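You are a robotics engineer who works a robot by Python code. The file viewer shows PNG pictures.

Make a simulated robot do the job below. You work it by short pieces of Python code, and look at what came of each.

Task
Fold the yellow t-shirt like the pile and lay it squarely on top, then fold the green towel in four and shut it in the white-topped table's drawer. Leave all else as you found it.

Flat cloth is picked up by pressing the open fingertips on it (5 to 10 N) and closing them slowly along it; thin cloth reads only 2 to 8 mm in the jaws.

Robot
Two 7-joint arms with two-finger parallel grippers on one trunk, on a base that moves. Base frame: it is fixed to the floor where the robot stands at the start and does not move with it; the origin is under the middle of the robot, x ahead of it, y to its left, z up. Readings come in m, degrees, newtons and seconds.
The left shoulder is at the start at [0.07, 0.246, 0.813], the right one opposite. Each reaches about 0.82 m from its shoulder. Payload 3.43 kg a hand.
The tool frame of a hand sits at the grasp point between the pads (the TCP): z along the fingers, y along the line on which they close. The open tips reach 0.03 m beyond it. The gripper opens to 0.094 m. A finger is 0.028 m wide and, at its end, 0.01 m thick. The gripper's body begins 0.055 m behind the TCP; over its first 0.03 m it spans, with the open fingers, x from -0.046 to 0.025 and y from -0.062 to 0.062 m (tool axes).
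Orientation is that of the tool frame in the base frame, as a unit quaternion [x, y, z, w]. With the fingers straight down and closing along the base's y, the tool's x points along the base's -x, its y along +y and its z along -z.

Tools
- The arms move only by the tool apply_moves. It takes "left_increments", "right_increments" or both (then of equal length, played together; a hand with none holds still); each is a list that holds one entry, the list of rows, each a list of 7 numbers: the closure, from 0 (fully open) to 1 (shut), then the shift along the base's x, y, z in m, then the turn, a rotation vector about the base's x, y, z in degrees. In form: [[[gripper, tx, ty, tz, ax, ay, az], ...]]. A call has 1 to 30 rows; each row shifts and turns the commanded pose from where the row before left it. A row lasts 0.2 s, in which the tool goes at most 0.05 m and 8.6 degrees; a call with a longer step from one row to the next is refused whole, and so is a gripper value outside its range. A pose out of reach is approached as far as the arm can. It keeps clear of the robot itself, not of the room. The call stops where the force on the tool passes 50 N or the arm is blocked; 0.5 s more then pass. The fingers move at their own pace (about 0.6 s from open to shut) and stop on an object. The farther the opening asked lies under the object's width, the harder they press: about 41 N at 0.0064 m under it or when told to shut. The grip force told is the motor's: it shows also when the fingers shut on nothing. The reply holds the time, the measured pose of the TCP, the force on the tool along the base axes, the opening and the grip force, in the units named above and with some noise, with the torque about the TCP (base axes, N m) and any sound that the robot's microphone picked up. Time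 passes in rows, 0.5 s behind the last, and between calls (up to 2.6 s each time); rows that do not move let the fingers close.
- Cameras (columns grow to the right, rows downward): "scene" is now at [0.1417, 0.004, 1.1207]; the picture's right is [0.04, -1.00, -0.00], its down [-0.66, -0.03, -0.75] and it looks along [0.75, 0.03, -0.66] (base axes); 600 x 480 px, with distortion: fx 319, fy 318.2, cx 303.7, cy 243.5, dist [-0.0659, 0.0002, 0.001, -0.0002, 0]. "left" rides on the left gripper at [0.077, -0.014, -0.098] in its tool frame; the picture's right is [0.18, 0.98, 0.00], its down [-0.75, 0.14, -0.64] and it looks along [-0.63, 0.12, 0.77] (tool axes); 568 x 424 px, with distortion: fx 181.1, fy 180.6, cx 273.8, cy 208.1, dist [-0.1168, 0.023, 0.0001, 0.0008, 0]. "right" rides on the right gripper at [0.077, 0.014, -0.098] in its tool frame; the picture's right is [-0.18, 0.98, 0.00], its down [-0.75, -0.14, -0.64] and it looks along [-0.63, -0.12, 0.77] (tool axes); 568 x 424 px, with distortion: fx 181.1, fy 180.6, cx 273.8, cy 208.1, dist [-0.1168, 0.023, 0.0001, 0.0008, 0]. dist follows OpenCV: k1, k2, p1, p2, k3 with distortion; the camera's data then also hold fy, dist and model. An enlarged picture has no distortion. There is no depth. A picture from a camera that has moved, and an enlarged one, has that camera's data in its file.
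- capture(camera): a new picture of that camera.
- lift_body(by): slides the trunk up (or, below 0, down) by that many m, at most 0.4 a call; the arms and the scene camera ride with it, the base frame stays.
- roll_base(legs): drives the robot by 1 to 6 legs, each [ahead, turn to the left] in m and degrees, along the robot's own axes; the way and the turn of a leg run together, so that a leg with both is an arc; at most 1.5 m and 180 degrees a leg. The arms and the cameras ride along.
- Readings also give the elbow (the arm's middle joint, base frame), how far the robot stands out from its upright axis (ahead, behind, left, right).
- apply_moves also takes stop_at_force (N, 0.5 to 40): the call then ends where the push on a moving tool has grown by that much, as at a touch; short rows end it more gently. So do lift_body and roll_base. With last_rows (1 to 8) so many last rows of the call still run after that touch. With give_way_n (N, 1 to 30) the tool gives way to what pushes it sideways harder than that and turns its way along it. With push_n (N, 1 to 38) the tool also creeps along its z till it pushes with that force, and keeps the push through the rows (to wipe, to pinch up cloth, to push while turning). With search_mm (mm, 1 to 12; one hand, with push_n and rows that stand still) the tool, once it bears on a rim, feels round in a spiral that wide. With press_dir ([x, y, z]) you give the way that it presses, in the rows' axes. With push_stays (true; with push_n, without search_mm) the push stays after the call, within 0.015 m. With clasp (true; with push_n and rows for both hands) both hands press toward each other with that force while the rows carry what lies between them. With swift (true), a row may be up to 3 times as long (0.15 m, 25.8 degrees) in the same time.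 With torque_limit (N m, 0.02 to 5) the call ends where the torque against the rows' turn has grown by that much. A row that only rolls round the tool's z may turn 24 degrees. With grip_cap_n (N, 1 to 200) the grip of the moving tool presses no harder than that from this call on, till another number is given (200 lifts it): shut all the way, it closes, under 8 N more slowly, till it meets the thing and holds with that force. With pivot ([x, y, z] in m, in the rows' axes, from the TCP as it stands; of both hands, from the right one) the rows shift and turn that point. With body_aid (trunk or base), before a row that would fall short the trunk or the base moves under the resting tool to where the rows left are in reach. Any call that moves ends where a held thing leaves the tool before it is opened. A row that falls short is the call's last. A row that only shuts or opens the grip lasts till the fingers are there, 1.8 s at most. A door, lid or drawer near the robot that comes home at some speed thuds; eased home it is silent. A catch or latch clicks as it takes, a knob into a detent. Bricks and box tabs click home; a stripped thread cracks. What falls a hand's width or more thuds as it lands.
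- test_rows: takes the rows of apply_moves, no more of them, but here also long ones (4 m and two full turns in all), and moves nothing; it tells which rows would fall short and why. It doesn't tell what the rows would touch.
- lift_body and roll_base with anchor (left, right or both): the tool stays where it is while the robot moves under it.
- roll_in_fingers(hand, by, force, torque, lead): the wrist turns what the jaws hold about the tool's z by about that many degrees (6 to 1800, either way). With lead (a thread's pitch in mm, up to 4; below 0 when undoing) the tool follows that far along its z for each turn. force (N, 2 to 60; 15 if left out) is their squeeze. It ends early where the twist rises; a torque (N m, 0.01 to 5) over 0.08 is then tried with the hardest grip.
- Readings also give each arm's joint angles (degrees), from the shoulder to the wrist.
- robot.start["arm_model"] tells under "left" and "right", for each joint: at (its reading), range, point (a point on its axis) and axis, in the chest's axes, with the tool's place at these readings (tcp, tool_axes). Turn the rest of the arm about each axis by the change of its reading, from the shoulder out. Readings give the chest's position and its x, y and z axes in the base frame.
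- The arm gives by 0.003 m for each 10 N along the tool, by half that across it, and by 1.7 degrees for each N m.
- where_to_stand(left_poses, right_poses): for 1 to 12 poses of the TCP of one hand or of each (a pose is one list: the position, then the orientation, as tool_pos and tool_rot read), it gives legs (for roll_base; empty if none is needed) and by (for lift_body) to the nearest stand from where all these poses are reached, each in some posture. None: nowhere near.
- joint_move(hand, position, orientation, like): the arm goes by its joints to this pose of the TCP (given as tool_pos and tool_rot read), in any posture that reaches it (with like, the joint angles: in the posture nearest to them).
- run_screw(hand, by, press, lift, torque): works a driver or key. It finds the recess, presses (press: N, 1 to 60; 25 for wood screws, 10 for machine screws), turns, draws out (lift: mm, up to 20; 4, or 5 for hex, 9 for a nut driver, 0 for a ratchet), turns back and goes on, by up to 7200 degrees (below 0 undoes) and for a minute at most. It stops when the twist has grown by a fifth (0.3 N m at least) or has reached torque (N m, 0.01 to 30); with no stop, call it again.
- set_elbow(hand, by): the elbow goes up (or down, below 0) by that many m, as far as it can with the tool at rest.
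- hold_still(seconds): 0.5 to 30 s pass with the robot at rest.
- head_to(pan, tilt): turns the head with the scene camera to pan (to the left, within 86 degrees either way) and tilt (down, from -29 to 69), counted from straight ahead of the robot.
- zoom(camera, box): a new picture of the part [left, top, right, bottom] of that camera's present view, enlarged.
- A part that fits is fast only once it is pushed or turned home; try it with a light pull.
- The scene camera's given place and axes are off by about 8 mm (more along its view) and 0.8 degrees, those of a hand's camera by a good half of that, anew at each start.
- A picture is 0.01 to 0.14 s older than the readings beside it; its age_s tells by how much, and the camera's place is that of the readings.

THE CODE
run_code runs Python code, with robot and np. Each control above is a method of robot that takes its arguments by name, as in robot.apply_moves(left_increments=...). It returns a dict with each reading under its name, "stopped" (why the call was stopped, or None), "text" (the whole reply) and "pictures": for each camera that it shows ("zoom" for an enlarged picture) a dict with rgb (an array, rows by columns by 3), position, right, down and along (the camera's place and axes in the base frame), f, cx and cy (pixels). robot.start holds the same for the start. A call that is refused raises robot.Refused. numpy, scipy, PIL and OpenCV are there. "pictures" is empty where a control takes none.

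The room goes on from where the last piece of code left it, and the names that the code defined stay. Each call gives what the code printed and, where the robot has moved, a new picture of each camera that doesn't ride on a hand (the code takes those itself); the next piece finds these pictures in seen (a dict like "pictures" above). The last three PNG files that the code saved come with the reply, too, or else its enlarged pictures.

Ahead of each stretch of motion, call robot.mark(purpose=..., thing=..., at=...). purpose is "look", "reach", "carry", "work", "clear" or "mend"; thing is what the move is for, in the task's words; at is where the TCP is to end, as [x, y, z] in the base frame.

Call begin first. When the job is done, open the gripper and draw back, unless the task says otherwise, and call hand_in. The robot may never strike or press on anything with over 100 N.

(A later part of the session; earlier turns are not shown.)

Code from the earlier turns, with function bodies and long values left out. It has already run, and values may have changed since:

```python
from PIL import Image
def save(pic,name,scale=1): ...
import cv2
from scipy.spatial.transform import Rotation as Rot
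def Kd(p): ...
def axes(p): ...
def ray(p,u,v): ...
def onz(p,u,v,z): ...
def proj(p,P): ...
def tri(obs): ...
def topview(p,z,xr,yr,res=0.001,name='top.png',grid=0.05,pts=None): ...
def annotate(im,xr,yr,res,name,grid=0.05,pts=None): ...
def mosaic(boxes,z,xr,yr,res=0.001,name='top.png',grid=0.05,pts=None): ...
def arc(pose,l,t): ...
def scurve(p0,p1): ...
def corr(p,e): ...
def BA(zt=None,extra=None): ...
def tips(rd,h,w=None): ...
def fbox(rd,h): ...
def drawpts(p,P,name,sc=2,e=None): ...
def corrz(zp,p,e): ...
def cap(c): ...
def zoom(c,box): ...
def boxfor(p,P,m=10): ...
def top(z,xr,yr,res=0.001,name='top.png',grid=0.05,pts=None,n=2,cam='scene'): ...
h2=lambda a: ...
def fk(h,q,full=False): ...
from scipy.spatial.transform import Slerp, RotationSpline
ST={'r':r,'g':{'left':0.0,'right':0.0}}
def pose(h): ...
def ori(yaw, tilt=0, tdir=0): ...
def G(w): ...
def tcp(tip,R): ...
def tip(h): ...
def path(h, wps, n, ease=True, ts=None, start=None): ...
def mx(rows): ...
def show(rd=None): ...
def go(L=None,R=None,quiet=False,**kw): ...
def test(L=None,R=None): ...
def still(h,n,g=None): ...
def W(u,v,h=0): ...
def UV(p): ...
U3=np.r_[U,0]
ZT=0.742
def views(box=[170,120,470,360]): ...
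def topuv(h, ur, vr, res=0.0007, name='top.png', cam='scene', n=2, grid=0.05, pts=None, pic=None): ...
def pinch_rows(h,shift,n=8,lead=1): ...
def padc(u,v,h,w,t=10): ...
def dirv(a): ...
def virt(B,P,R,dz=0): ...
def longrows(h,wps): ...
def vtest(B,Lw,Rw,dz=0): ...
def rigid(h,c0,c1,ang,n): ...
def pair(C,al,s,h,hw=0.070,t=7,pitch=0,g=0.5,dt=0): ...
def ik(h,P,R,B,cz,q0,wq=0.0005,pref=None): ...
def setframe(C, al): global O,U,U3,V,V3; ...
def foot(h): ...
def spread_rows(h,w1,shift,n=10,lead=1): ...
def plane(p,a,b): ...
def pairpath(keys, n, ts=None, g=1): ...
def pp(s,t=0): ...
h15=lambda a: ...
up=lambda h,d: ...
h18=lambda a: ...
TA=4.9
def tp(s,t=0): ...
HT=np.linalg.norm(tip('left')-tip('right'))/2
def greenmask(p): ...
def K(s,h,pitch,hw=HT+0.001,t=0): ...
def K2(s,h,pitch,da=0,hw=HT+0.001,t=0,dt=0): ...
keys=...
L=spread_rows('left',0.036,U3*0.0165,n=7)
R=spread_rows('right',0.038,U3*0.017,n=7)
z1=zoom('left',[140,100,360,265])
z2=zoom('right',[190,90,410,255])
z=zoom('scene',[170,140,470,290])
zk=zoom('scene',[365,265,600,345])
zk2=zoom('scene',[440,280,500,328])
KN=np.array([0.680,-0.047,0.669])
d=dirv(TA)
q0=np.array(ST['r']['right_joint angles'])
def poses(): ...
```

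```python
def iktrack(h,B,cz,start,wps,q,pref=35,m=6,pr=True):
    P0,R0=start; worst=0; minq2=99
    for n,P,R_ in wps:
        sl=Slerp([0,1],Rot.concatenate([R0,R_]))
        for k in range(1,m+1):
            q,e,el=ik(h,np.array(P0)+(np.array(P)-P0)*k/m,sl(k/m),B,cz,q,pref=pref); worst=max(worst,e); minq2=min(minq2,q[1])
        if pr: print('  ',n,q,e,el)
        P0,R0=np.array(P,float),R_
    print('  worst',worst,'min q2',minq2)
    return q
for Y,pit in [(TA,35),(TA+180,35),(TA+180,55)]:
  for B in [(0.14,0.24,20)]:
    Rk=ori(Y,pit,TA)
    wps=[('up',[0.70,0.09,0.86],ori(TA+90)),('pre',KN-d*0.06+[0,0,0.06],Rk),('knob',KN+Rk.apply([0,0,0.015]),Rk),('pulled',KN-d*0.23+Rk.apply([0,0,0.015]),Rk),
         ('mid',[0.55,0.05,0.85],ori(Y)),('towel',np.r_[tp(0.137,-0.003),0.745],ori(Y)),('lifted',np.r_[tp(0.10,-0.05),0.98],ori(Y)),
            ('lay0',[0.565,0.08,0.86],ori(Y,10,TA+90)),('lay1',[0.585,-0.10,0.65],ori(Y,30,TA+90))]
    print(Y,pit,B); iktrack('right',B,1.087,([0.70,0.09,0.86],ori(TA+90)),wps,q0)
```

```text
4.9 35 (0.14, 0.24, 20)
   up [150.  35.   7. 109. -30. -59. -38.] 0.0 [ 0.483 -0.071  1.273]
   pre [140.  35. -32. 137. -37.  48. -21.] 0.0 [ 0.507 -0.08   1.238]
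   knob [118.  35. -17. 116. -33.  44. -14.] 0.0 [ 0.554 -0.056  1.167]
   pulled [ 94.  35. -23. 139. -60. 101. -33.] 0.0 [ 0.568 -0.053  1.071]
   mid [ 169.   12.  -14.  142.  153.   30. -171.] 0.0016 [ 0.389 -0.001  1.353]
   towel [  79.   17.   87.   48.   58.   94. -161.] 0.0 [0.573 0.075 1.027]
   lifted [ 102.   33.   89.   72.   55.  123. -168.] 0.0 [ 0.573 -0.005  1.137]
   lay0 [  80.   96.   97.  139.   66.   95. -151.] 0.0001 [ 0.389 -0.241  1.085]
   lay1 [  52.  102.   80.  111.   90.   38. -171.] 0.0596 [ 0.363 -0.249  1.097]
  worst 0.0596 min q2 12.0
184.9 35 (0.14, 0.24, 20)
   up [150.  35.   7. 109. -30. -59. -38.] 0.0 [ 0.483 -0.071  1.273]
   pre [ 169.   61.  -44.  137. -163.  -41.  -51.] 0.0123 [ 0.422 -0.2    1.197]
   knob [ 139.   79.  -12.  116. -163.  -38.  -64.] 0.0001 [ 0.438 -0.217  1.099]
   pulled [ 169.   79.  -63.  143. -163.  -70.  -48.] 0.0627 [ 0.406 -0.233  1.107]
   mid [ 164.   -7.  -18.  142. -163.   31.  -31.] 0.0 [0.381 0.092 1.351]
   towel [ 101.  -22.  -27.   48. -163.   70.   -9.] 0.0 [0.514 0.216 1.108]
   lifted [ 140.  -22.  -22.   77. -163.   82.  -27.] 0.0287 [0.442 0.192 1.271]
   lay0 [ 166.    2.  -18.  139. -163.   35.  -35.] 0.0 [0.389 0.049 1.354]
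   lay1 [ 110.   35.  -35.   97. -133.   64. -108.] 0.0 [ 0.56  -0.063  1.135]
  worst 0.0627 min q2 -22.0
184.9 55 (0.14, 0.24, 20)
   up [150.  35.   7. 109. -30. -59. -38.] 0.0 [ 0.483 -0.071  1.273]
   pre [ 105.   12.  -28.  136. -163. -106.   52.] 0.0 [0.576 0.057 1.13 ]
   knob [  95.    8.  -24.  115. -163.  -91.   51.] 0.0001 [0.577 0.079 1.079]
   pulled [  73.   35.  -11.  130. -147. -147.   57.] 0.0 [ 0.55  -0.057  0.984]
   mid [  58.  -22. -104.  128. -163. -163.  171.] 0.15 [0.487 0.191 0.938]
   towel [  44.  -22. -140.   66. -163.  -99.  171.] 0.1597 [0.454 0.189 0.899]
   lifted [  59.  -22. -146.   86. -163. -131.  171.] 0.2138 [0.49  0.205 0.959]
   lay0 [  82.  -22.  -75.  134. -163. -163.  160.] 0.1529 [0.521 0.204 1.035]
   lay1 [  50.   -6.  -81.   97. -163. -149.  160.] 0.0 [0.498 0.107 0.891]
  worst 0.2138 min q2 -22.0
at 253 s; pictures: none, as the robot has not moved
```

```python
B=(0.14,0.24,20)
for Y,pit in [(TA,25),(TA,45),(TA+180,35),(TA+180,55)]:
    Rk=ori(Y,pit,TA)
    wps=[('up',[0.70,0.09,0.86],ori(TA+90)),('pre',KN-d*0.06+[0,0,0.06],Rk),('knob',KN+Rk.apply([0,0,0.015]),Rk),('pulled',KN-d*0.23+Rk.apply([0,0,0.015]),Rk),
         ('mid',[0.60,0.05,0.82],ori(Y)),('towel',np.r_[tp(0.137,-0.003),0.745],ori(Y)),('lifted',np.r_[tp(0.10,-0.05),0.98],ori(Y)),
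            ('lay0',[0.565,0.08,0.86],ori(Y,10,TA+90)),('lay1',[0.585,-0.10,0.65],ori(Y,30,TA+90))]
    print(Y,pit,B)
    for a,b in ((0,4),(4,9)):
        try: vtest(B,None,[(np.array(P,float),R_,0.5) for n,P,R_ in wps[a:b]])
        except Exception as e: print('ERR',e)
    iktrack('right',B,1.087,([0.70,0.09,0.86],ori(TA+90)),wps[:4],q0,pref=80)
    iktrack('right',B,1.087,([0.70,0.09,0.86],ori(TA+90)),wps[4:],q0,pref=60)
```

```text
4.9 25 (0.14, 0.24, 20)
every row is in reach
every row is in reach
   up [  89.   71.   90.  109.  -56. -108.   -3.] 0.0 [ 0.494 -0.175  1.08 ]
   pre [  52.  109.   89.  134. -125.  -47.   78.] 0.0 [ 0.337 -0.252  1.122]
   knob [  48.   91.   90.  114. -128.  -43.   78.] 0.0 [ 0.407 -0.233  1.064]
   pulled [  85.  136.   29.  141. -163.  -41.   69.] 0.0001 [ 0.172 -0.234  1.073]
  worst 0.0001 min q2 71.0
   mid [166.  60.  -4. 131. -60. -67.  74.] 0.0 [ 0.436 -0.182  1.213]
   towel [ 78.  17.  90.  48. -67. -96.  76.] 0.0 [0.572 0.074 1.022]
   lifted [ 102.   33.   90.   72.  -39. -123.   98.] 0.0 [ 0.573 -0.005  1.136]
   lay0 [ 76.  96. 101. 139. -57. -94.  85.] 0.0 [ 0.389 -0.241  1.087]
   lay1 [ 41.  99.  89.  97. -29. -50. -10.] 0.0 [ 0.38  -0.244  1.091]
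  worst 0 min q2 17.0
4.9 45 (0.14, 0.24, 20)
every row is in reach
every row is in reach
   up [  89.   71.   90.  109.  -56. -108.   -3.] 0.0 [ 0.494 -0.175  1.08 ]
   pre [ 101.  128.   36.  137. -163.  -43.   76.] 0.0001 [ 0.222 -0.245  1.025]
   knob [ 133.  124.   10.  117. -163.  -41.   71.] 0.0002 [ 0.284 -0.228  0.952]
   pulled [  88.  146.   28.  135. -163.  -17.   46.] 0.0462 [ 0.13  -0.21   1.063]
  worst 0.0462 min q2 71.0
   mid [166.  60.  -4. 131. -60. -67.  74.] 0.0 [ 0.436 -0.182  1.213]
   towel [ 78.  17.  90.  48. -67. -96.  76.] 0.0 [0.572 0.074 1.022]
   lifted [ 102.   33.   90.   72.  -39. -123.   98.] 0.0 [ 0.573 -0.005  1.136]
   lay0 [ 76.  96. 101. 139. -57. -94.  85.] 0.0 [ 0.389 -0.241  1.087]
   lay1 [ 41.  99.  89.  97. -29. -50. -10.] 0.0 [ 0.38  -0.244  1.091]
  worst 0 min q2 17.0
184.9 35 (0.14, 0.24, 20)
every row is in reach
every row is in reach
   up [  89.   71.   90.  109.  -56. -108.   -3.] 0.0 [ 0.494 -0.175  1.08 ]
   pre [  43.  111.   89.  137. -156.  -42.  -79.] 0.0 [ 0.338 -0.249  1.135]
   knob [  42.   92.   90.  116. -156.  -40.  -80.] 0.0 [ 0.402 -0.236  1.066]
   pulled [  89.  146.   27.  139. -163.  -31. -126.] 0.0197 [ 0.13  -0.21   1.059]
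  worst 0.0197 min q2 71.0
   mid [ 166.   60.   -4.  131.  -60.  -67. -106.] 0.0 [ 0.436 -0.183  1.212]
   towel [  78.   17.   90.   48.  -67.  -96. -104.] 0.0 [0.572 0.074 1.022]
   lifted [ 102.   33.   90.   72.  -39. -123.  -82.] 0.0 [ 0.573 -0.005  1.136]
   lay0 [ 76.  96. 101. 139. -57. -94. -95.] 0.0 [ 0.389 -0.241  1.087]
   lay1 [ 116.  112.   32.   97.  -51.  -68. -171.] 0.0001 [ 0.316 -0.25   1.018]
  worst 0.0001 min q2 17.0
184.9 55 (0.14, 0.24, 20)
right hand would fall short: row 4 (row 4: the arm would meet the robot's body; short by 0.069 m and 0.0 degrees; another posture of the arm reaches the last pose; with body_aid the robot looks for a place from which the rows are in reach)
every row is in reach
   up [  89.   71.   90.  109.  -56. -108.   -3.] 0.0 [ 0.494 -0.175  1.08 ]
   pre [ 113.  146.   29.  135. -163.  -33. -128.] 0.013 [ 0.158 -0.201  0.967]
   knob [ 137.  146.   16.  115. -163.  -31. -137.] 0.0096 [ 0.216 -0.174  0.889]
   pulled [  88.  146.   23.  124. -146.   16. -171.] 0.0584 [ 0.128 -0.209  1.061]
  worst 0.0584 min q2 71.0
   mid [ 166.   60.   -4.  131.  -60.  -67. -106.] 0.0 [ 0.436 -0.183  1.212]
   towel [  78.   17.   90.   48.  -67.  -96. -104.] 0.0 [0.572 0.074 1.022]
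   lifted [ 102.   33.   90.   72.  -39. -123.  -82.] 0.0 [ 0.573 -0.005  1.136]
   lay0 [ 76.  96. 101. 139. -57. -94. -95.] 0.0 [ 0.389 -0.241  1.087]
   lay1 [ 116.  112.   32.   97.  -51.  -68. -171.] 0.0001 [ 0.316 -0.25   1.018]
  worst 0.0001 min q2 17.0
at 253 s; pictures: scene
```

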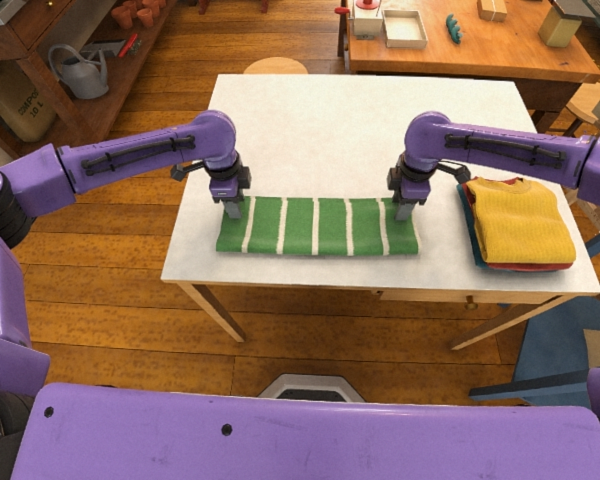

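```python
pl=cap('left'); pr=cap('right')
def marks(p,P,name,sc=2):
    im=cv2.resize(p['rgb'],None,fx=sc,fy=sc,interpolation=cv2.INTER_CUBIC).copy()
    for i,(u,v) in enumerate(proj(p,P)):
        if abs(u)<5000 and abs(v)<5000:
            cv2.circle(im,(int(u*sc),int(v*sc)),5,(255,0,0),2); cv2.putText(im,str(i),(int(u*sc)+6,int(v*sc)-6),0,0.6,(255,0,0),2)
    Image.fromarray(im).save(name)
from PIL import Image
marks(pl,[[0.29,0.73,0],[0.29,0.73,0.5],[0.1,0.5,0],[-0.15,0.24,0]],'l.png')
marks(pr,[[0.3,-0.25,0.75],[0.3,-0.25,0.0],[0.55,-0.32,0.75],[-0.15,0.24,0]],'r.png')
```

```text
at 253 s; pictures: l.png, r.png
```

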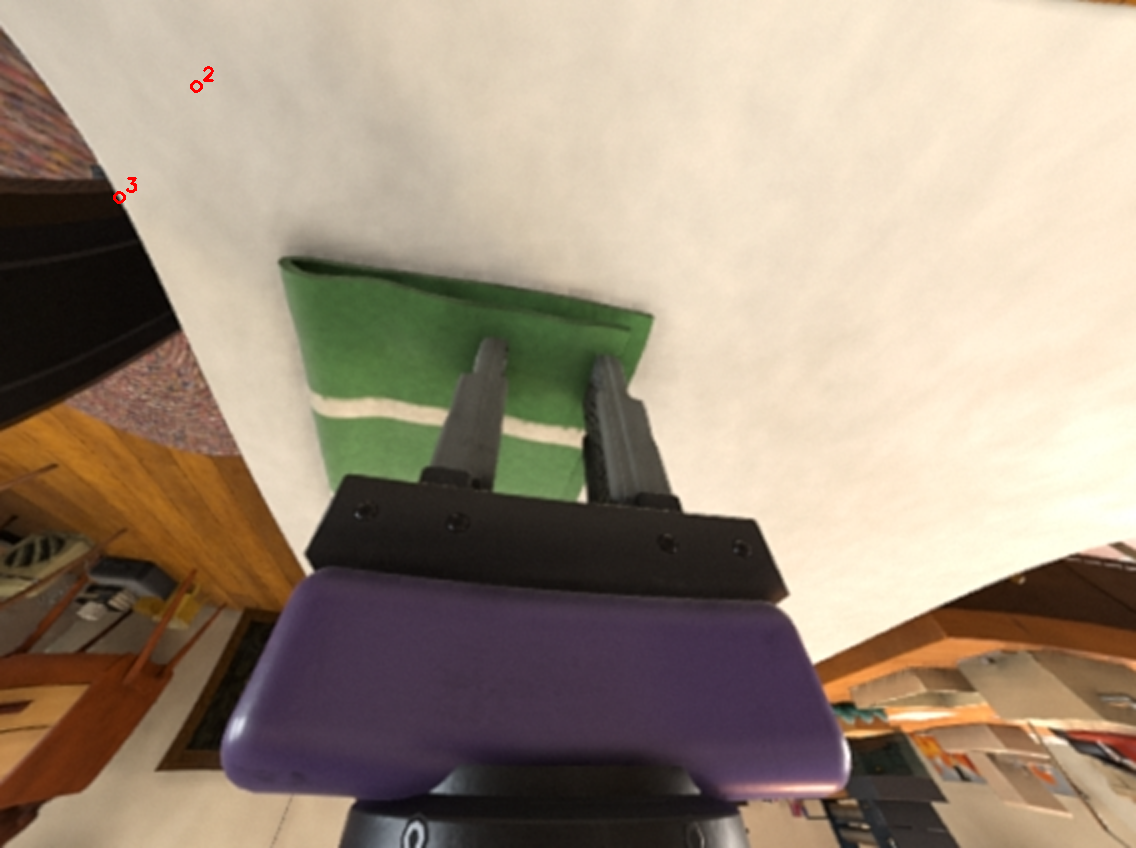

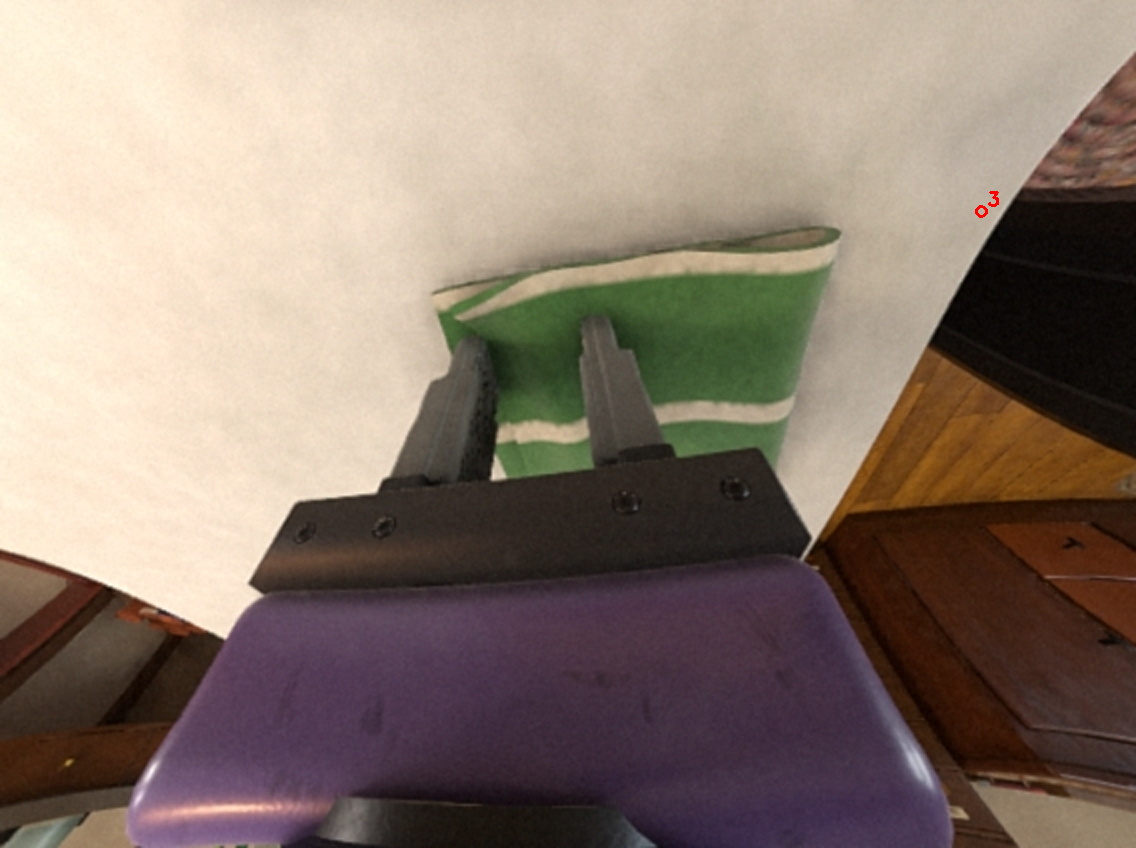

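```python
feet=[onz(pr,u/2,v/2,0) for u,v in [(850,517),(1000,500),(1130,497),(815,545)]]
print(np.round(feet,2))
if min(f[1] for f in feet)>0.95:
    robot.mark(purpose='clear',thing='green towel',at=[float(x) for x in pose('right')[0]+[0,0,0.05]])
    ST['r']=robot.lift_body(by=0.05); show()
    robot.mark(purpose='reach',thing="white-topped table's drawer",at=[0.73,0.256,0.83])
    ST['r']=robot.roll_base(legs=[[-0.15,15]]); show()
    ST['r']=robot.head_to(pan=-28,tilt=58); show()
```

```text
[[-0.43  1.51  0.  ]
 [-1.17  1.47  0.  ]
 [-1.67  1.47  0.  ]
 [-0.36  1.75  0.  ]]
t 254.2 stopped: None
left tip [0.8238 0.5021 0.7983] F [0.1, -0.3, 0.3] w 0.0365 gf 0.0 q [88.1, 40.6, 75.3, 90.4, -66.8, -87.4, -12.6] elb [0.56, 0.708, 1.117]
right tip [0.8633 0.1343 0.7985] F [0.0, 0.1, 0.5] w 0.038 gf 0.1 q [99.2, 35.9, 59.9, 88.2, -60.3, -76.7, -21.0] elb [0.638, -0.096, 1.158]
base [0.2871, 0.2726, 5.0] chest z 1.1354
>> stops so far: 1
t 256.3 stopped: None
left tip [0.6009 0.6036 0.7979] F [0.1, 0.5, 0.2] w 0.0365 gf 0.1 q [88.2, 40.6, 75.1, 90.4, -66.8, -87.3, -12.6] elb [0.292, 0.734, 1.118]
right tip [0.7353 0.2594 0.7984] F [-0.2, 0.1, 0.6] w 0.038 gf 0.0 q [99.3, 35.9, 59.8, 88.3, -60.2, -76.6, -20.9] elb [0.578, -0.022, 1.158]
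base [0.1414, 0.2383, 20.0] chest z 1.1354
>> stops so far: 1
t 257.7 stopped: None
left tip [0.6    0.6031 0.7986] F [-0.3, 0.3, 0.5] w 0.0365 gf 0.0 q [88.3, 40.6, 75.1, 90.5, -66.8, -87.3, -12.6] elb [0.292, 0.734, 1.118]
right tip [0.7339 0.2596 0.7992] F [-0.4, 0.1, 0.3] w 0.038 gf 0.0 q [99.4, 35.9, 59.8, 88.4, -60.2, -76.6, -20.8] elb [0.578, -0.022, 1.159]
base [0.1414, 0.2383, 20.0] chest z 1.1354
>> stops so far: 1
at 258 s; pictures: scene
```

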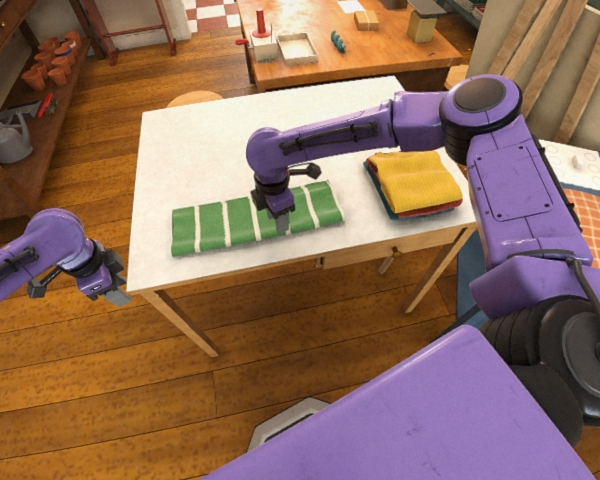

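```python
zk3=zoom('scene',[365,230,425,278]); save(zk3,'zk3.png',1)
zk4=zoom('scene',[300,200,480,320]); save(zk4,'zk4.png',2)
top(ZT+0.005,(0.62,0.98),(0.02,0.62),0.0007,'top.png',n=2)
```

```text
at 258 s; pictures: zk3.png, zk4.png, top.png
```

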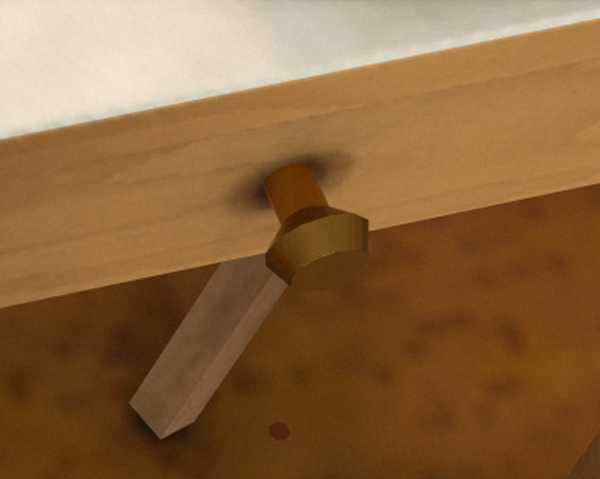

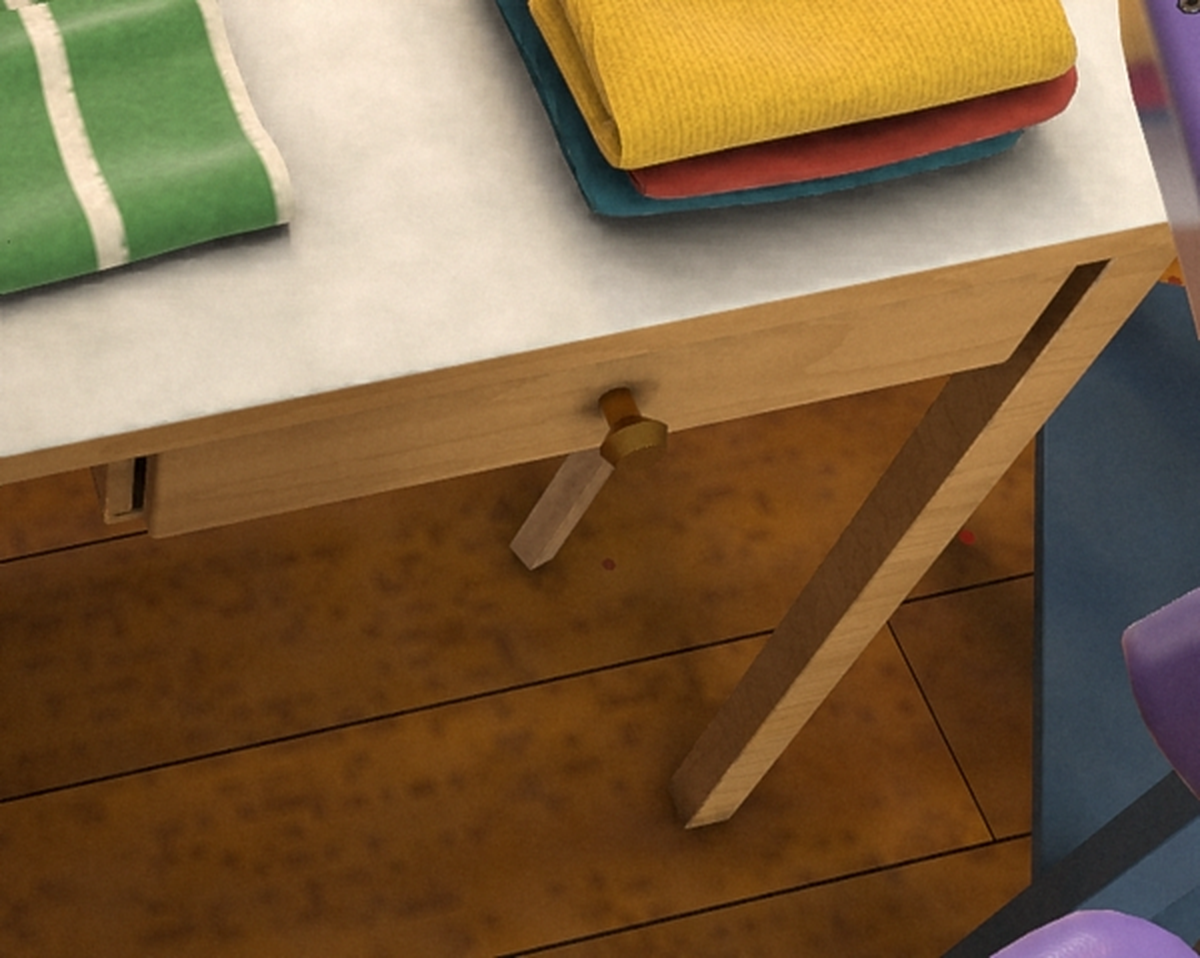

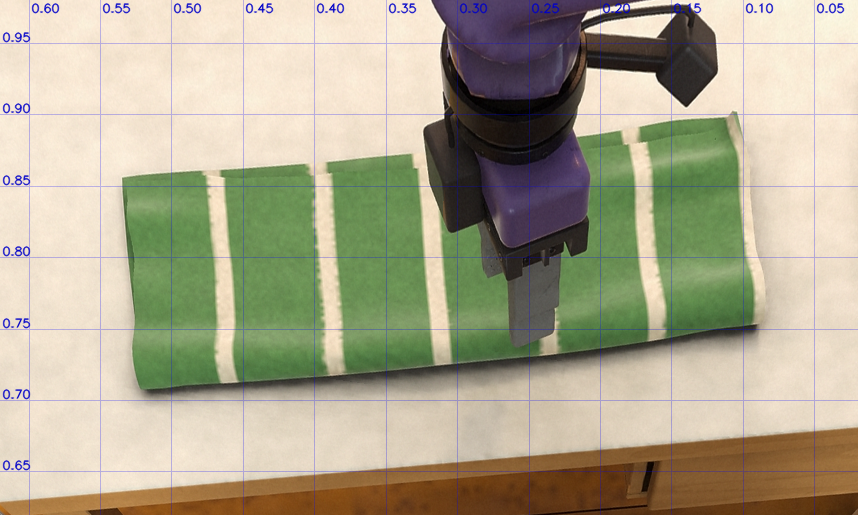

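```python
for n,a,b in [('ring',(307,250),(318,240)),('base',(288,163),(291,180)),('face',(313,289),(335,272))]:
    X,e=tri([(zk2,*a),(zk3,*b)]); print(n,X,np.round(e,4),UV(X))
for n,a,b in [('LL',(65/2,436/2),(152/2,538/2)),('LR',(861/2,466/2),(1008/2,362/2))]:
    X,e=tri([(zk,*a),(zk4,*b)]); print(n,X,np.round(e,4),UV(X))
for u,v in [(0,140),(599,18)]: print('edge',UV(onz(zk3,u,v,ZT)))
for u,v in [(0,90),(599,108)]: print('edge',UV(onz(zk2,u,v,ZT)))
```

```text
ring [ 0.6827 -0.0501  0.6642] [0.0001 0.0001] [-0.0097 -0.3556]
base [ 0.7071 -0.0518  0.6561] [0.0002 0.0002] [ 0.0144 -0.3594]
face [ 0.6765 -0.0549  0.6557] [0.0004 0.0004] [-0.0163 -0.3598]
LL [0.6894 0.1491 0.6158] [0.0001 0.0001] [ 0.014  -0.1577]
LR [ 0.7232 -0.2476  0.6158] [0.0004 0.0004] [ 0.0137 -0.5558]
edge [-0.0028 -0.2542]
edge [-0.0023 -0.4152]
edge [-0.0016 -0.2575]
edge [-0.0008 -0.384 ]
at 258 s; pictures: none, as the robot has not moved
```

```python
KN=np.array([0.6825,-0.051,0.661]); Rk=ori(TA,38,TA); zt=Rk.apply([0,0,1])
pre=KN-zt*0.045
R=path('right',[(np.array([0.645,0.10,0.795]),ori(55,15,TA),G(0.05)),(pre-zt*0.04+[0,0.01,0.01],ori(12,34,TA),G(0.06)),(pre,Rk,G(0.06))],19)
test(None,R)
robot.mark(purpose='reach',thing="white-topped table's drawer",at=[float(x) for x in tcp(KN+zt*0.014,Rk)])
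go(None,R)
pr=cap('right'); marks(pr,[KN,tip('right')],'r.png')
```

```text
R (np.float64(0.0272), np.float64(6.91))
every row is in reach
t 262.0 stopped: None
left tip [0.5999 0.6032 0.7987] F [-0.5, 0.2, 0.1] w 0.0365 gf 0.0 q [88.3, 40.6, 75.1, 90.5, -66.7, -87.4, -12.5] elb [0.291, 0.734, 1.117]
right tip [ 0.6552 -0.0542  0.6957] F [0.1, -0.6, 0.7] w 0.0608 gf 0.0 q [121.9, 127.4, 18.6, 122.9, -155.6, -43.8, 65.3] elb [0.254, -0.233, 1.019]
base [0.1414, 0.2383, 20.0] chest z 1.1349
>> right joints allow a turn about the tool's z of: [130.0, -260.0]
>> stops so far: 1
at 262 s; pictures: scene, r.png
```

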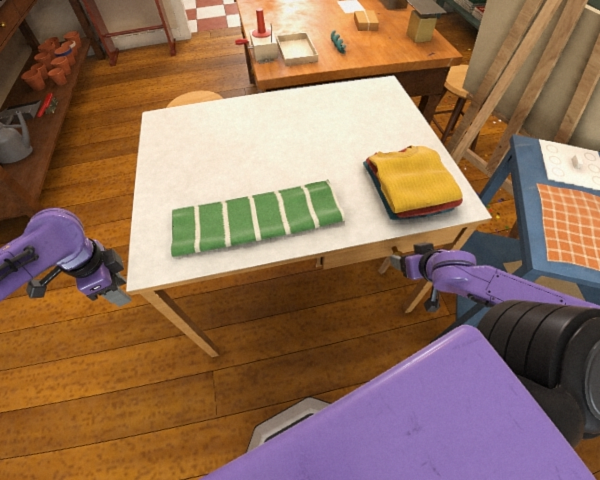

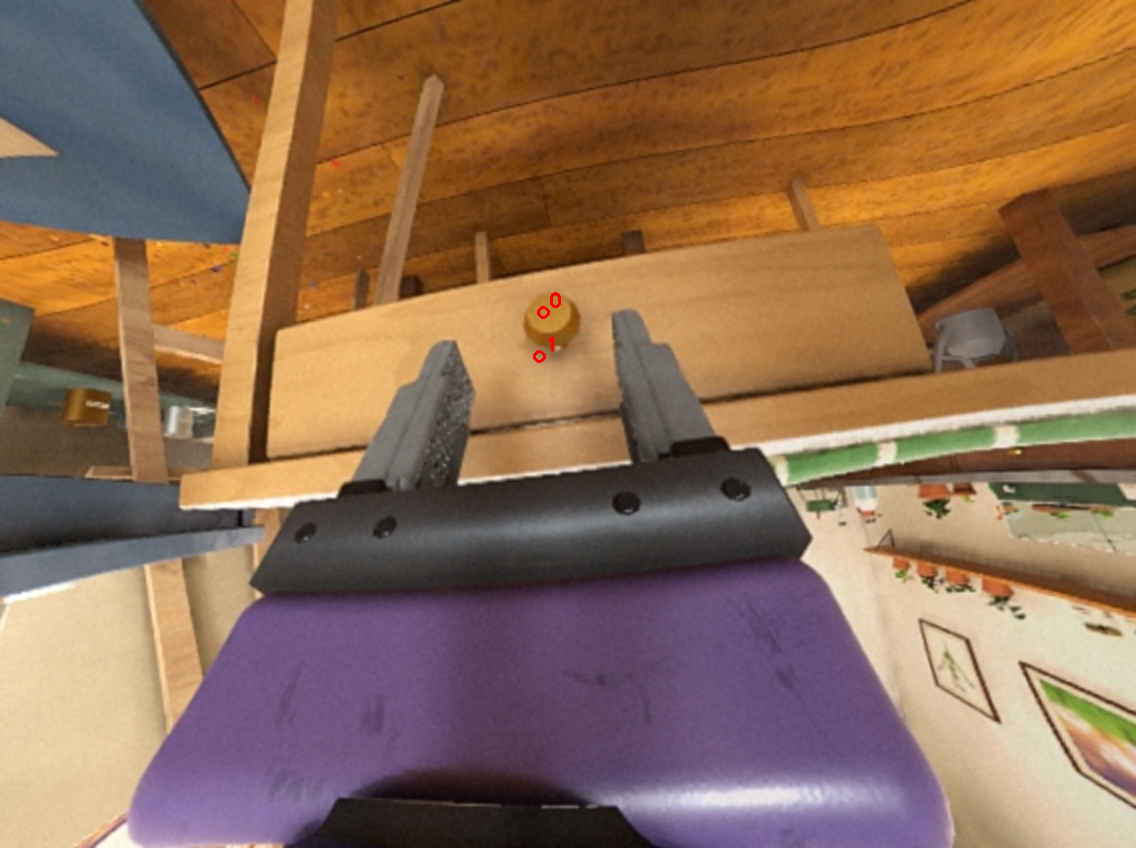

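```python
zr=zoom('right',[246,135,306,180]); save(zr,'zr.png',1)
X,e=tri([(zk2,307,250),(zk3,318,240),(pr,552/2,321/2)]); print(X,np.round(e,4),UV(X))
X2,e=tri([(zk3,318,240),(pr,552/2,321/2)]); print(X2,np.round(e,4),UV(X2))
for n,a,b in [('LL',(877/2,225/2),(152/2,538/2)),('LR',(276/2,330/2),(1008/2,362/2))]:
    Y,e=tri([(pr,*a),(zk4,*b)]); print(n,Y,np.round(e,4),UV(Y))
g=X2+zt*0.013
rows=path('right',[(g,Rk,G(0.05))],5)+[[1,*map(float,-d*0.01),0,0,0]]*24
test(None,rows)
q=np.array(ST['r']['right_joint angles'])
for s in (0,0.05,0.1,0.15,0.2,0.24):
    q,e,el=ik('right',g-d*s,Rk,(0.1414,0.2383,20),1.135,q); print(s,q,e,el)
```

```text
[ 0.681  -0.0481  0.6677] [0.0004 0.0006 0.0009] [-0.0112 -0.3535]
[ 0.6805 -0.048   0.6679] [0.0007 0.0007] [-0.0118 -0.3532]
LL [0.6877 0.1491 0.6222] [0.0014 0.0014] [ 0.0122 -0.1575]
LR [ 0.7205 -0.2425  0.6215] [0.0013 0.0013] [ 0.0115 -0.5505]
R (np.float64(0.0124), np.float64(0.11))
right hand would fall short: row 19, 21, 23, 25, 27, 29 (row 19: joint 2, 5 at its end (1 is at the shoulder); short by 0.012 m and 1.0 degrees; another posture of the arm reaches the last pose; with body_aid the robot looks for a place from which the rows are in reach)
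0 [ 143.  127.    2.  109. -153.  -44.   61.] 0.0 [ 0.294 -0.214  0.971]
0.05 [ 130.  127.    7.  116. -162.  -41.   69.] 0.0 [ 0.265 -0.227  0.996]
0.1 [ 122.  142.   14.  122. -163.  -39.   54.] 0.0 [ 0.189 -0.2    0.984]
0.15 [ 113.  146.   17.  126. -163.  -35.   50.] 0.0096 [ 0.156 -0.198  1.011]
0.2 [ 103.  146.   19.  128. -163.  -28.   48.] 0.0234 [ 0.141 -0.205  1.049]
0.24 [  96.  146.   20.  129. -163.  -22.   46.] 0.0349 [ 0.133 -0.208  1.078]
at 262 s; pictures: scene, zr.png
```

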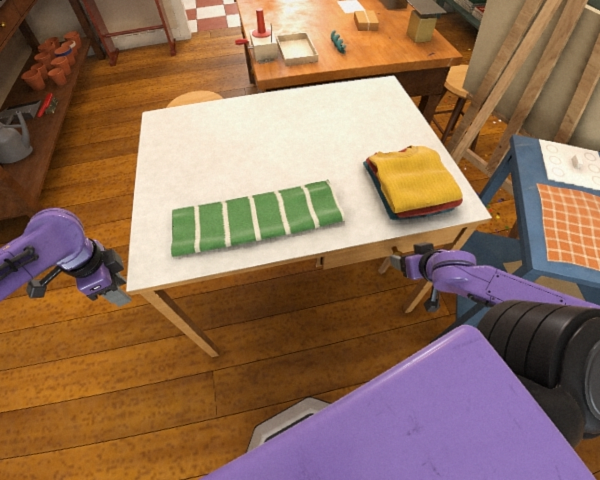

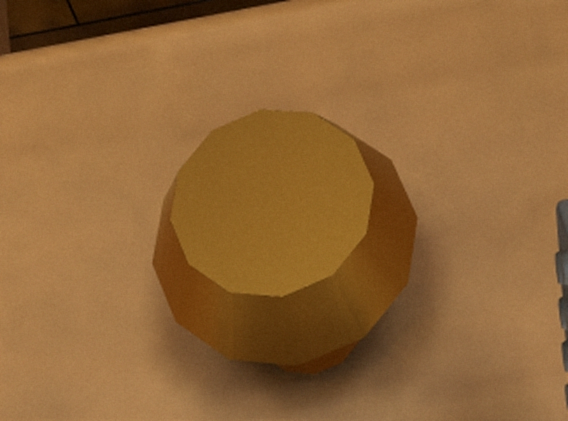

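```python
KN=np.array([0.681,-0.048,0.6678])
for pit,roll in [(26,0),(22,0),(26,15),(26,-15),(30,-25),(30,25)]:
    Rk=Rot.from_rotvec(d*np.radians(roll))*ori(TA,pit,TA); zt=Rk.apply([0,0,1]); g=KN+zt*0.012
    rows=path('right',[(g,Rk,G(0.05))],6)+[[1,*map(float,-d*0.01),0,0,0]]*24
    print(pit,roll,zt.round(2)); test(None,rows)
    q=np.array(ST['r']['right_joint angles'])
    for s in (0,0.06,0.12,0.18,0.24):
        q,e,el=ik('right',g-d*s,Rk,(0.1414,0.2383,20),1.135,q)
        if s in(0,0.12,0.24): print('   ',s,q,e,el)
```

```text
26 0 [ 0.44  0.04 -0.9 ]
R (np.float64(0.0105), np.float64(2.42))
every row is in reach
    0 [ 150.  127.    3.  107. -131.  -60.   51.] 0.0 [ 0.313 -0.207  0.963]
    0.12 [ 117.  127.   15.  124. -148.  -49.   63.] 0.0 [ 0.243 -0.237  1.027]
    0.24 [  98.  146.   18.  133. -163.  -38.   54.] 0.003 [ 0.134 -0.207  1.069]
22 0 [ 0.37  0.03 -0.93]
R (np.float64(0.0106), np.float64(3.23))
every row is in reach
    0 [ 153.  127.    2.  106. -125.  -66.   50.] 0.0 [ 0.322 -0.204  0.96 ]
    0.12 [ 120.  127.   16.  124. -139.  -55.   59.] 0.0 [ 0.247 -0.236  1.021]
    0.24 [  95.  136.   19.  134. -163.  -42.   66.] 0.0 [ 0.175 -0.232  1.084]
26 15 [ 0.42  0.27 -0.87]
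R (np.float64(0.0106), np.float64(3.93))
every row is in reach
    0 [ 146.  127.    9.  103. -110.  -48.   33.] 0.0 [ 0.304 -0.213  0.971]
    0.12 [ 112.  127.   22.  119. -124.  -31.   39.] 0.0 [ 0.236 -0.241  1.042]
    0.24 [  87.  132.   24.  127. -163.  -14.   63.] 0.0 [ 0.195 -0.243  1.113]
26 -15 [ 0.46 -0.19 -0.87]
R (np.float64(0.0107), np.float64(3.84))
every row is in reach
    0 [ 158.  128.   -8.  109. -144.  -75.   64.] 0.0 [ 0.331 -0.196  0.952]
    0.12 [ 127.  128.    4.  126. -158.  -71.   74.] 0.0 [ 0.254 -0.227  0.998]
    0.24 [  91.   53.   -5.  135. -163.  -88.  169.] 0.0001 [ 0.532 -0.131  1.103]
30 -25 [ 0.53 -0.32 -0.78]
R (np.float64(0.0109), np.float64(5.27))
right hand would fall short: row 24, 25, 26, 27, 28, 29, 30 (row 24: joint 1, 5 at its end (1 is at the shoulder); short by 0.009 m and 0.0 degrees; another posture of the arm reaches the last pose; with body_aid the robot looks for a place from which the rows are in reach)
    0 [ 161.  128.  -16.  109. -156.  -81.   71.] 0.0 [ 0.337 -0.19   0.945]
    0.12 [ 140.  112.  -18.  125. -163.  -84.   98.] 0.0001 [ 0.33  -0.236  1.02 ]
    0.24 [ 169.   99.  -71.  133. -163. -100.  131.] 0.0141 [ 0.383 -0.235  1.054]
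30 25 [ 0.47  0.41 -0.78]
R (np.float64(0.0108), np.float64(5.36))
every row is in reach
    0 [143. 128.  11.  99. -93. -38.  16.] 0.0 [ 0.295 -0.216  0.974]
    0.12 [110. 128.  22. 114. -96. -19.   9.] 0.0 [ 0.23  -0.241  1.045]
    0.24 [ 89. 135.  23. 121. -44.  -6. -58.] 0.0 [ 0.179 -0.236  1.105]
at 262 s; pictures: scene
```

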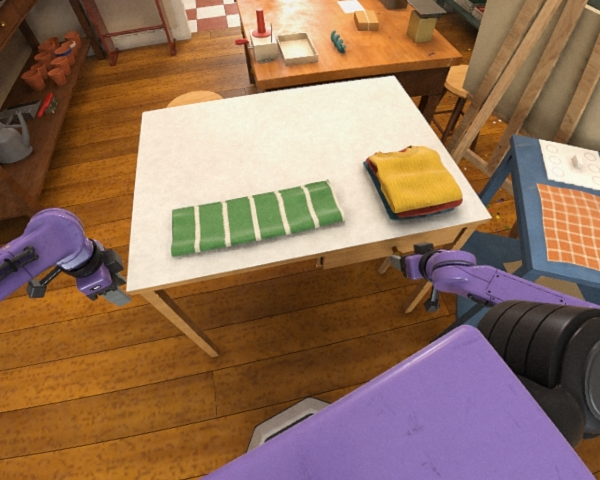

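```python
Rk=ori(TA,25,TA); zt=Rk.apply([0,0,1]); g=KN+zt*0.012
R=path('right',[(KN-zt*0.012-d*0.004,ori(TA,28,TA),G(0.052)),(g,Rk,G(0.048))],7)
robot.mark(purpose='reach',thing="white-topped table's drawer",at=[float(x) for x in tcp(g,Rk)])
rd=go(None,R,stop_at_force=6)
if not rd['stopped']:
    go(None,[[1,0,0,0,0,0,0]])
pr=cap('right'); marks(pr,[KN,tip('right')],'r.png')
zz=zoom('scene',[350,200,470,296]); save(zz,'s.png',1.5)
```

```text
t 265.4 stopped: None
left tip [0.6    0.6031 0.7986] F [-0.4, 0.2, 0.2] w 0.0365 gf 0.1 q [88.3, 40.6, 75.1, 90.5, -66.7, -87.4, -12.5] elb [0.292, 0.734, 1.117]
right tip [ 0.6861 -0.0469  0.658 ] F [-0.1, 0.1, 1.1] w 0.049 gf 0.0 q [142.8, 110.2, -0.8, 110.5, -132.4, -49.0, 64.5] elb [0.352, -0.235, 1.034]
base [0.1414, 0.2383, 20.0] chest z 1.1349
>> right joints allow a turn about the tool's z of: [130.0, -250.0]
>> stops so far: 1
t 266.2 stopped: None
left tip [0.5998 0.6032 0.7988] F [-0.4, 0.5, 0.3] w 0.0365 gf 0.0 q [88.3, 40.6, 75.1, 90.5, -66.7, -87.4, -12.5] elb [0.291, 0.734, 1.117]
right tip [ 0.6858 -0.0464  0.6576] F [-1.1, 1.8, 0.3] w 0.0275 gf 41.3 q [143.0, 110.2, -1.0, 110.3, -132.2, -48.9, 64.3] elb [0.352, -0.235, 1.034]
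base [0.1414, 0.2383, 20.0] chest z 1.1349
>> right joints allow a turn about the tool's z of: [130.0, -250.0]
>> stops so far: 1
at 266 s; pictures: scene, r.png, s.png
```

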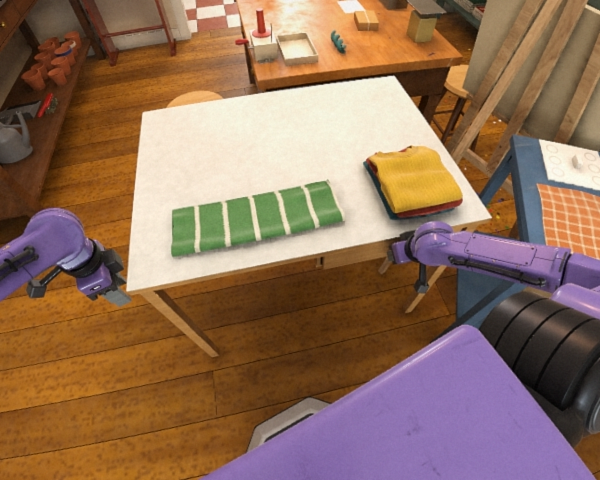

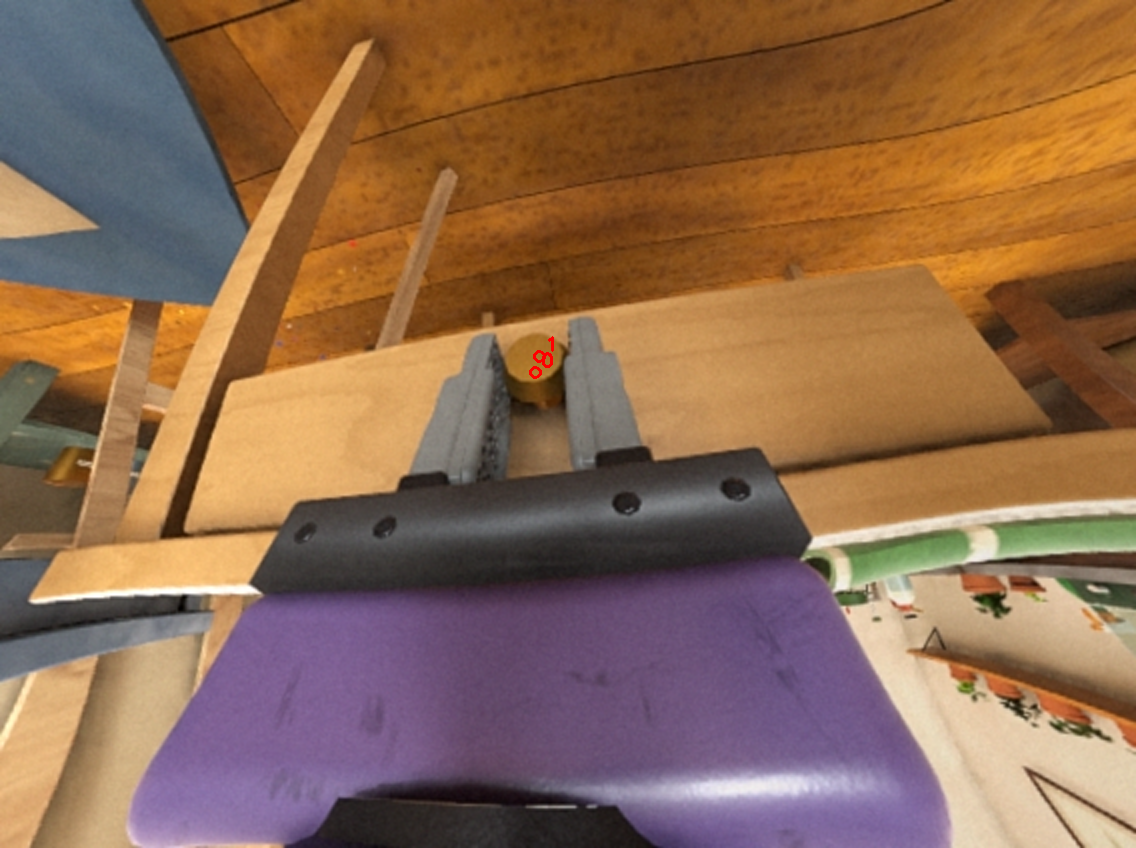

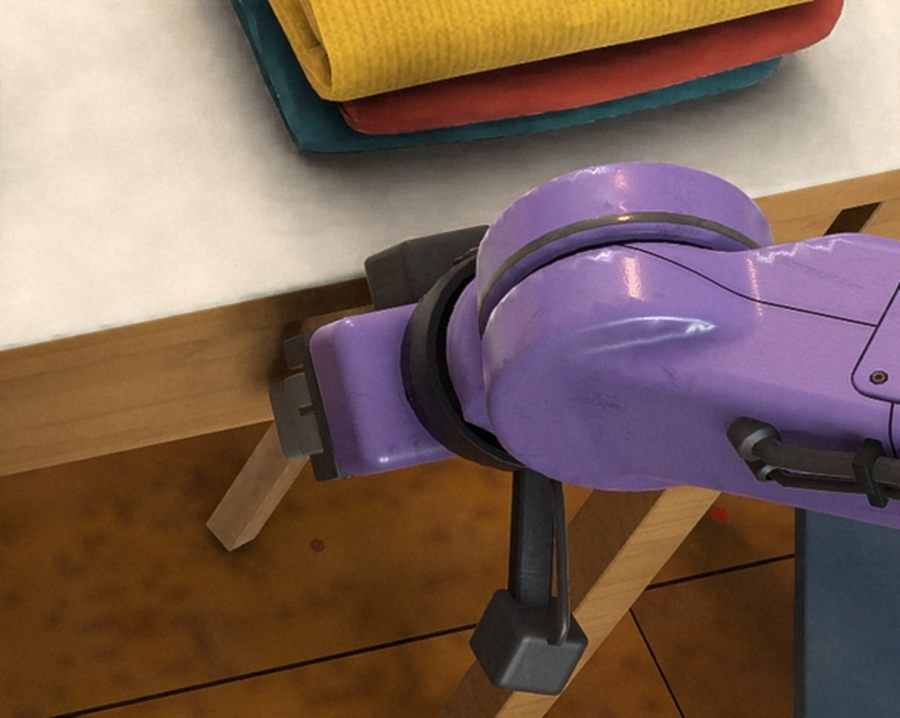

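```python
TIP_SHUT=tip('right').copy()
st=np.array([2,3,5,8,12,15,16,16,16,16,16,16,16,14,11,8,6,4])/1000; print(st.sum())
R=[[1,*map(float,-d*s),0,0,0] for s in st]
robot.mark(purpose='work',thing="white-topped table's drawer",at=[float(x) for x in pose('right')[0]-d*st.sum()])
go(None,R,give_way_n=6)
pr=cap('right'); save(pr,'r.png',2)
zz=zoom('scene',[300,200,520,376]); save(zz,'s.png',2)
```

```text
0.2
t 270.4 stopped: None
left tip [0.601  0.6029 0.798 ] F [-0.5, 0.0, 0.6] w 0.0365 gf 0.0 q [88.3, 40.6, 75.1, 90.5, -66.7, -87.4, -12.5] elb [0.292, 0.734, 1.117]
right tip [ 0.4911 -0.0636  0.6577] F [10.4, -2.9, 1.5] w 0.0275 gf 40.8 q [98.9, 139.5, 19.2, 131.8, -167.0, -37.5, 63.6] elb [0.166, -0.222, 1.071]
base [0.1414, 0.2383, 20.0] chest z 1.135
>> right joints allow a turn about the tool's z of: [120.0, -230.0]
>> stops so far: 1
at 270 s; pictures: scene, r.png, s.png
```

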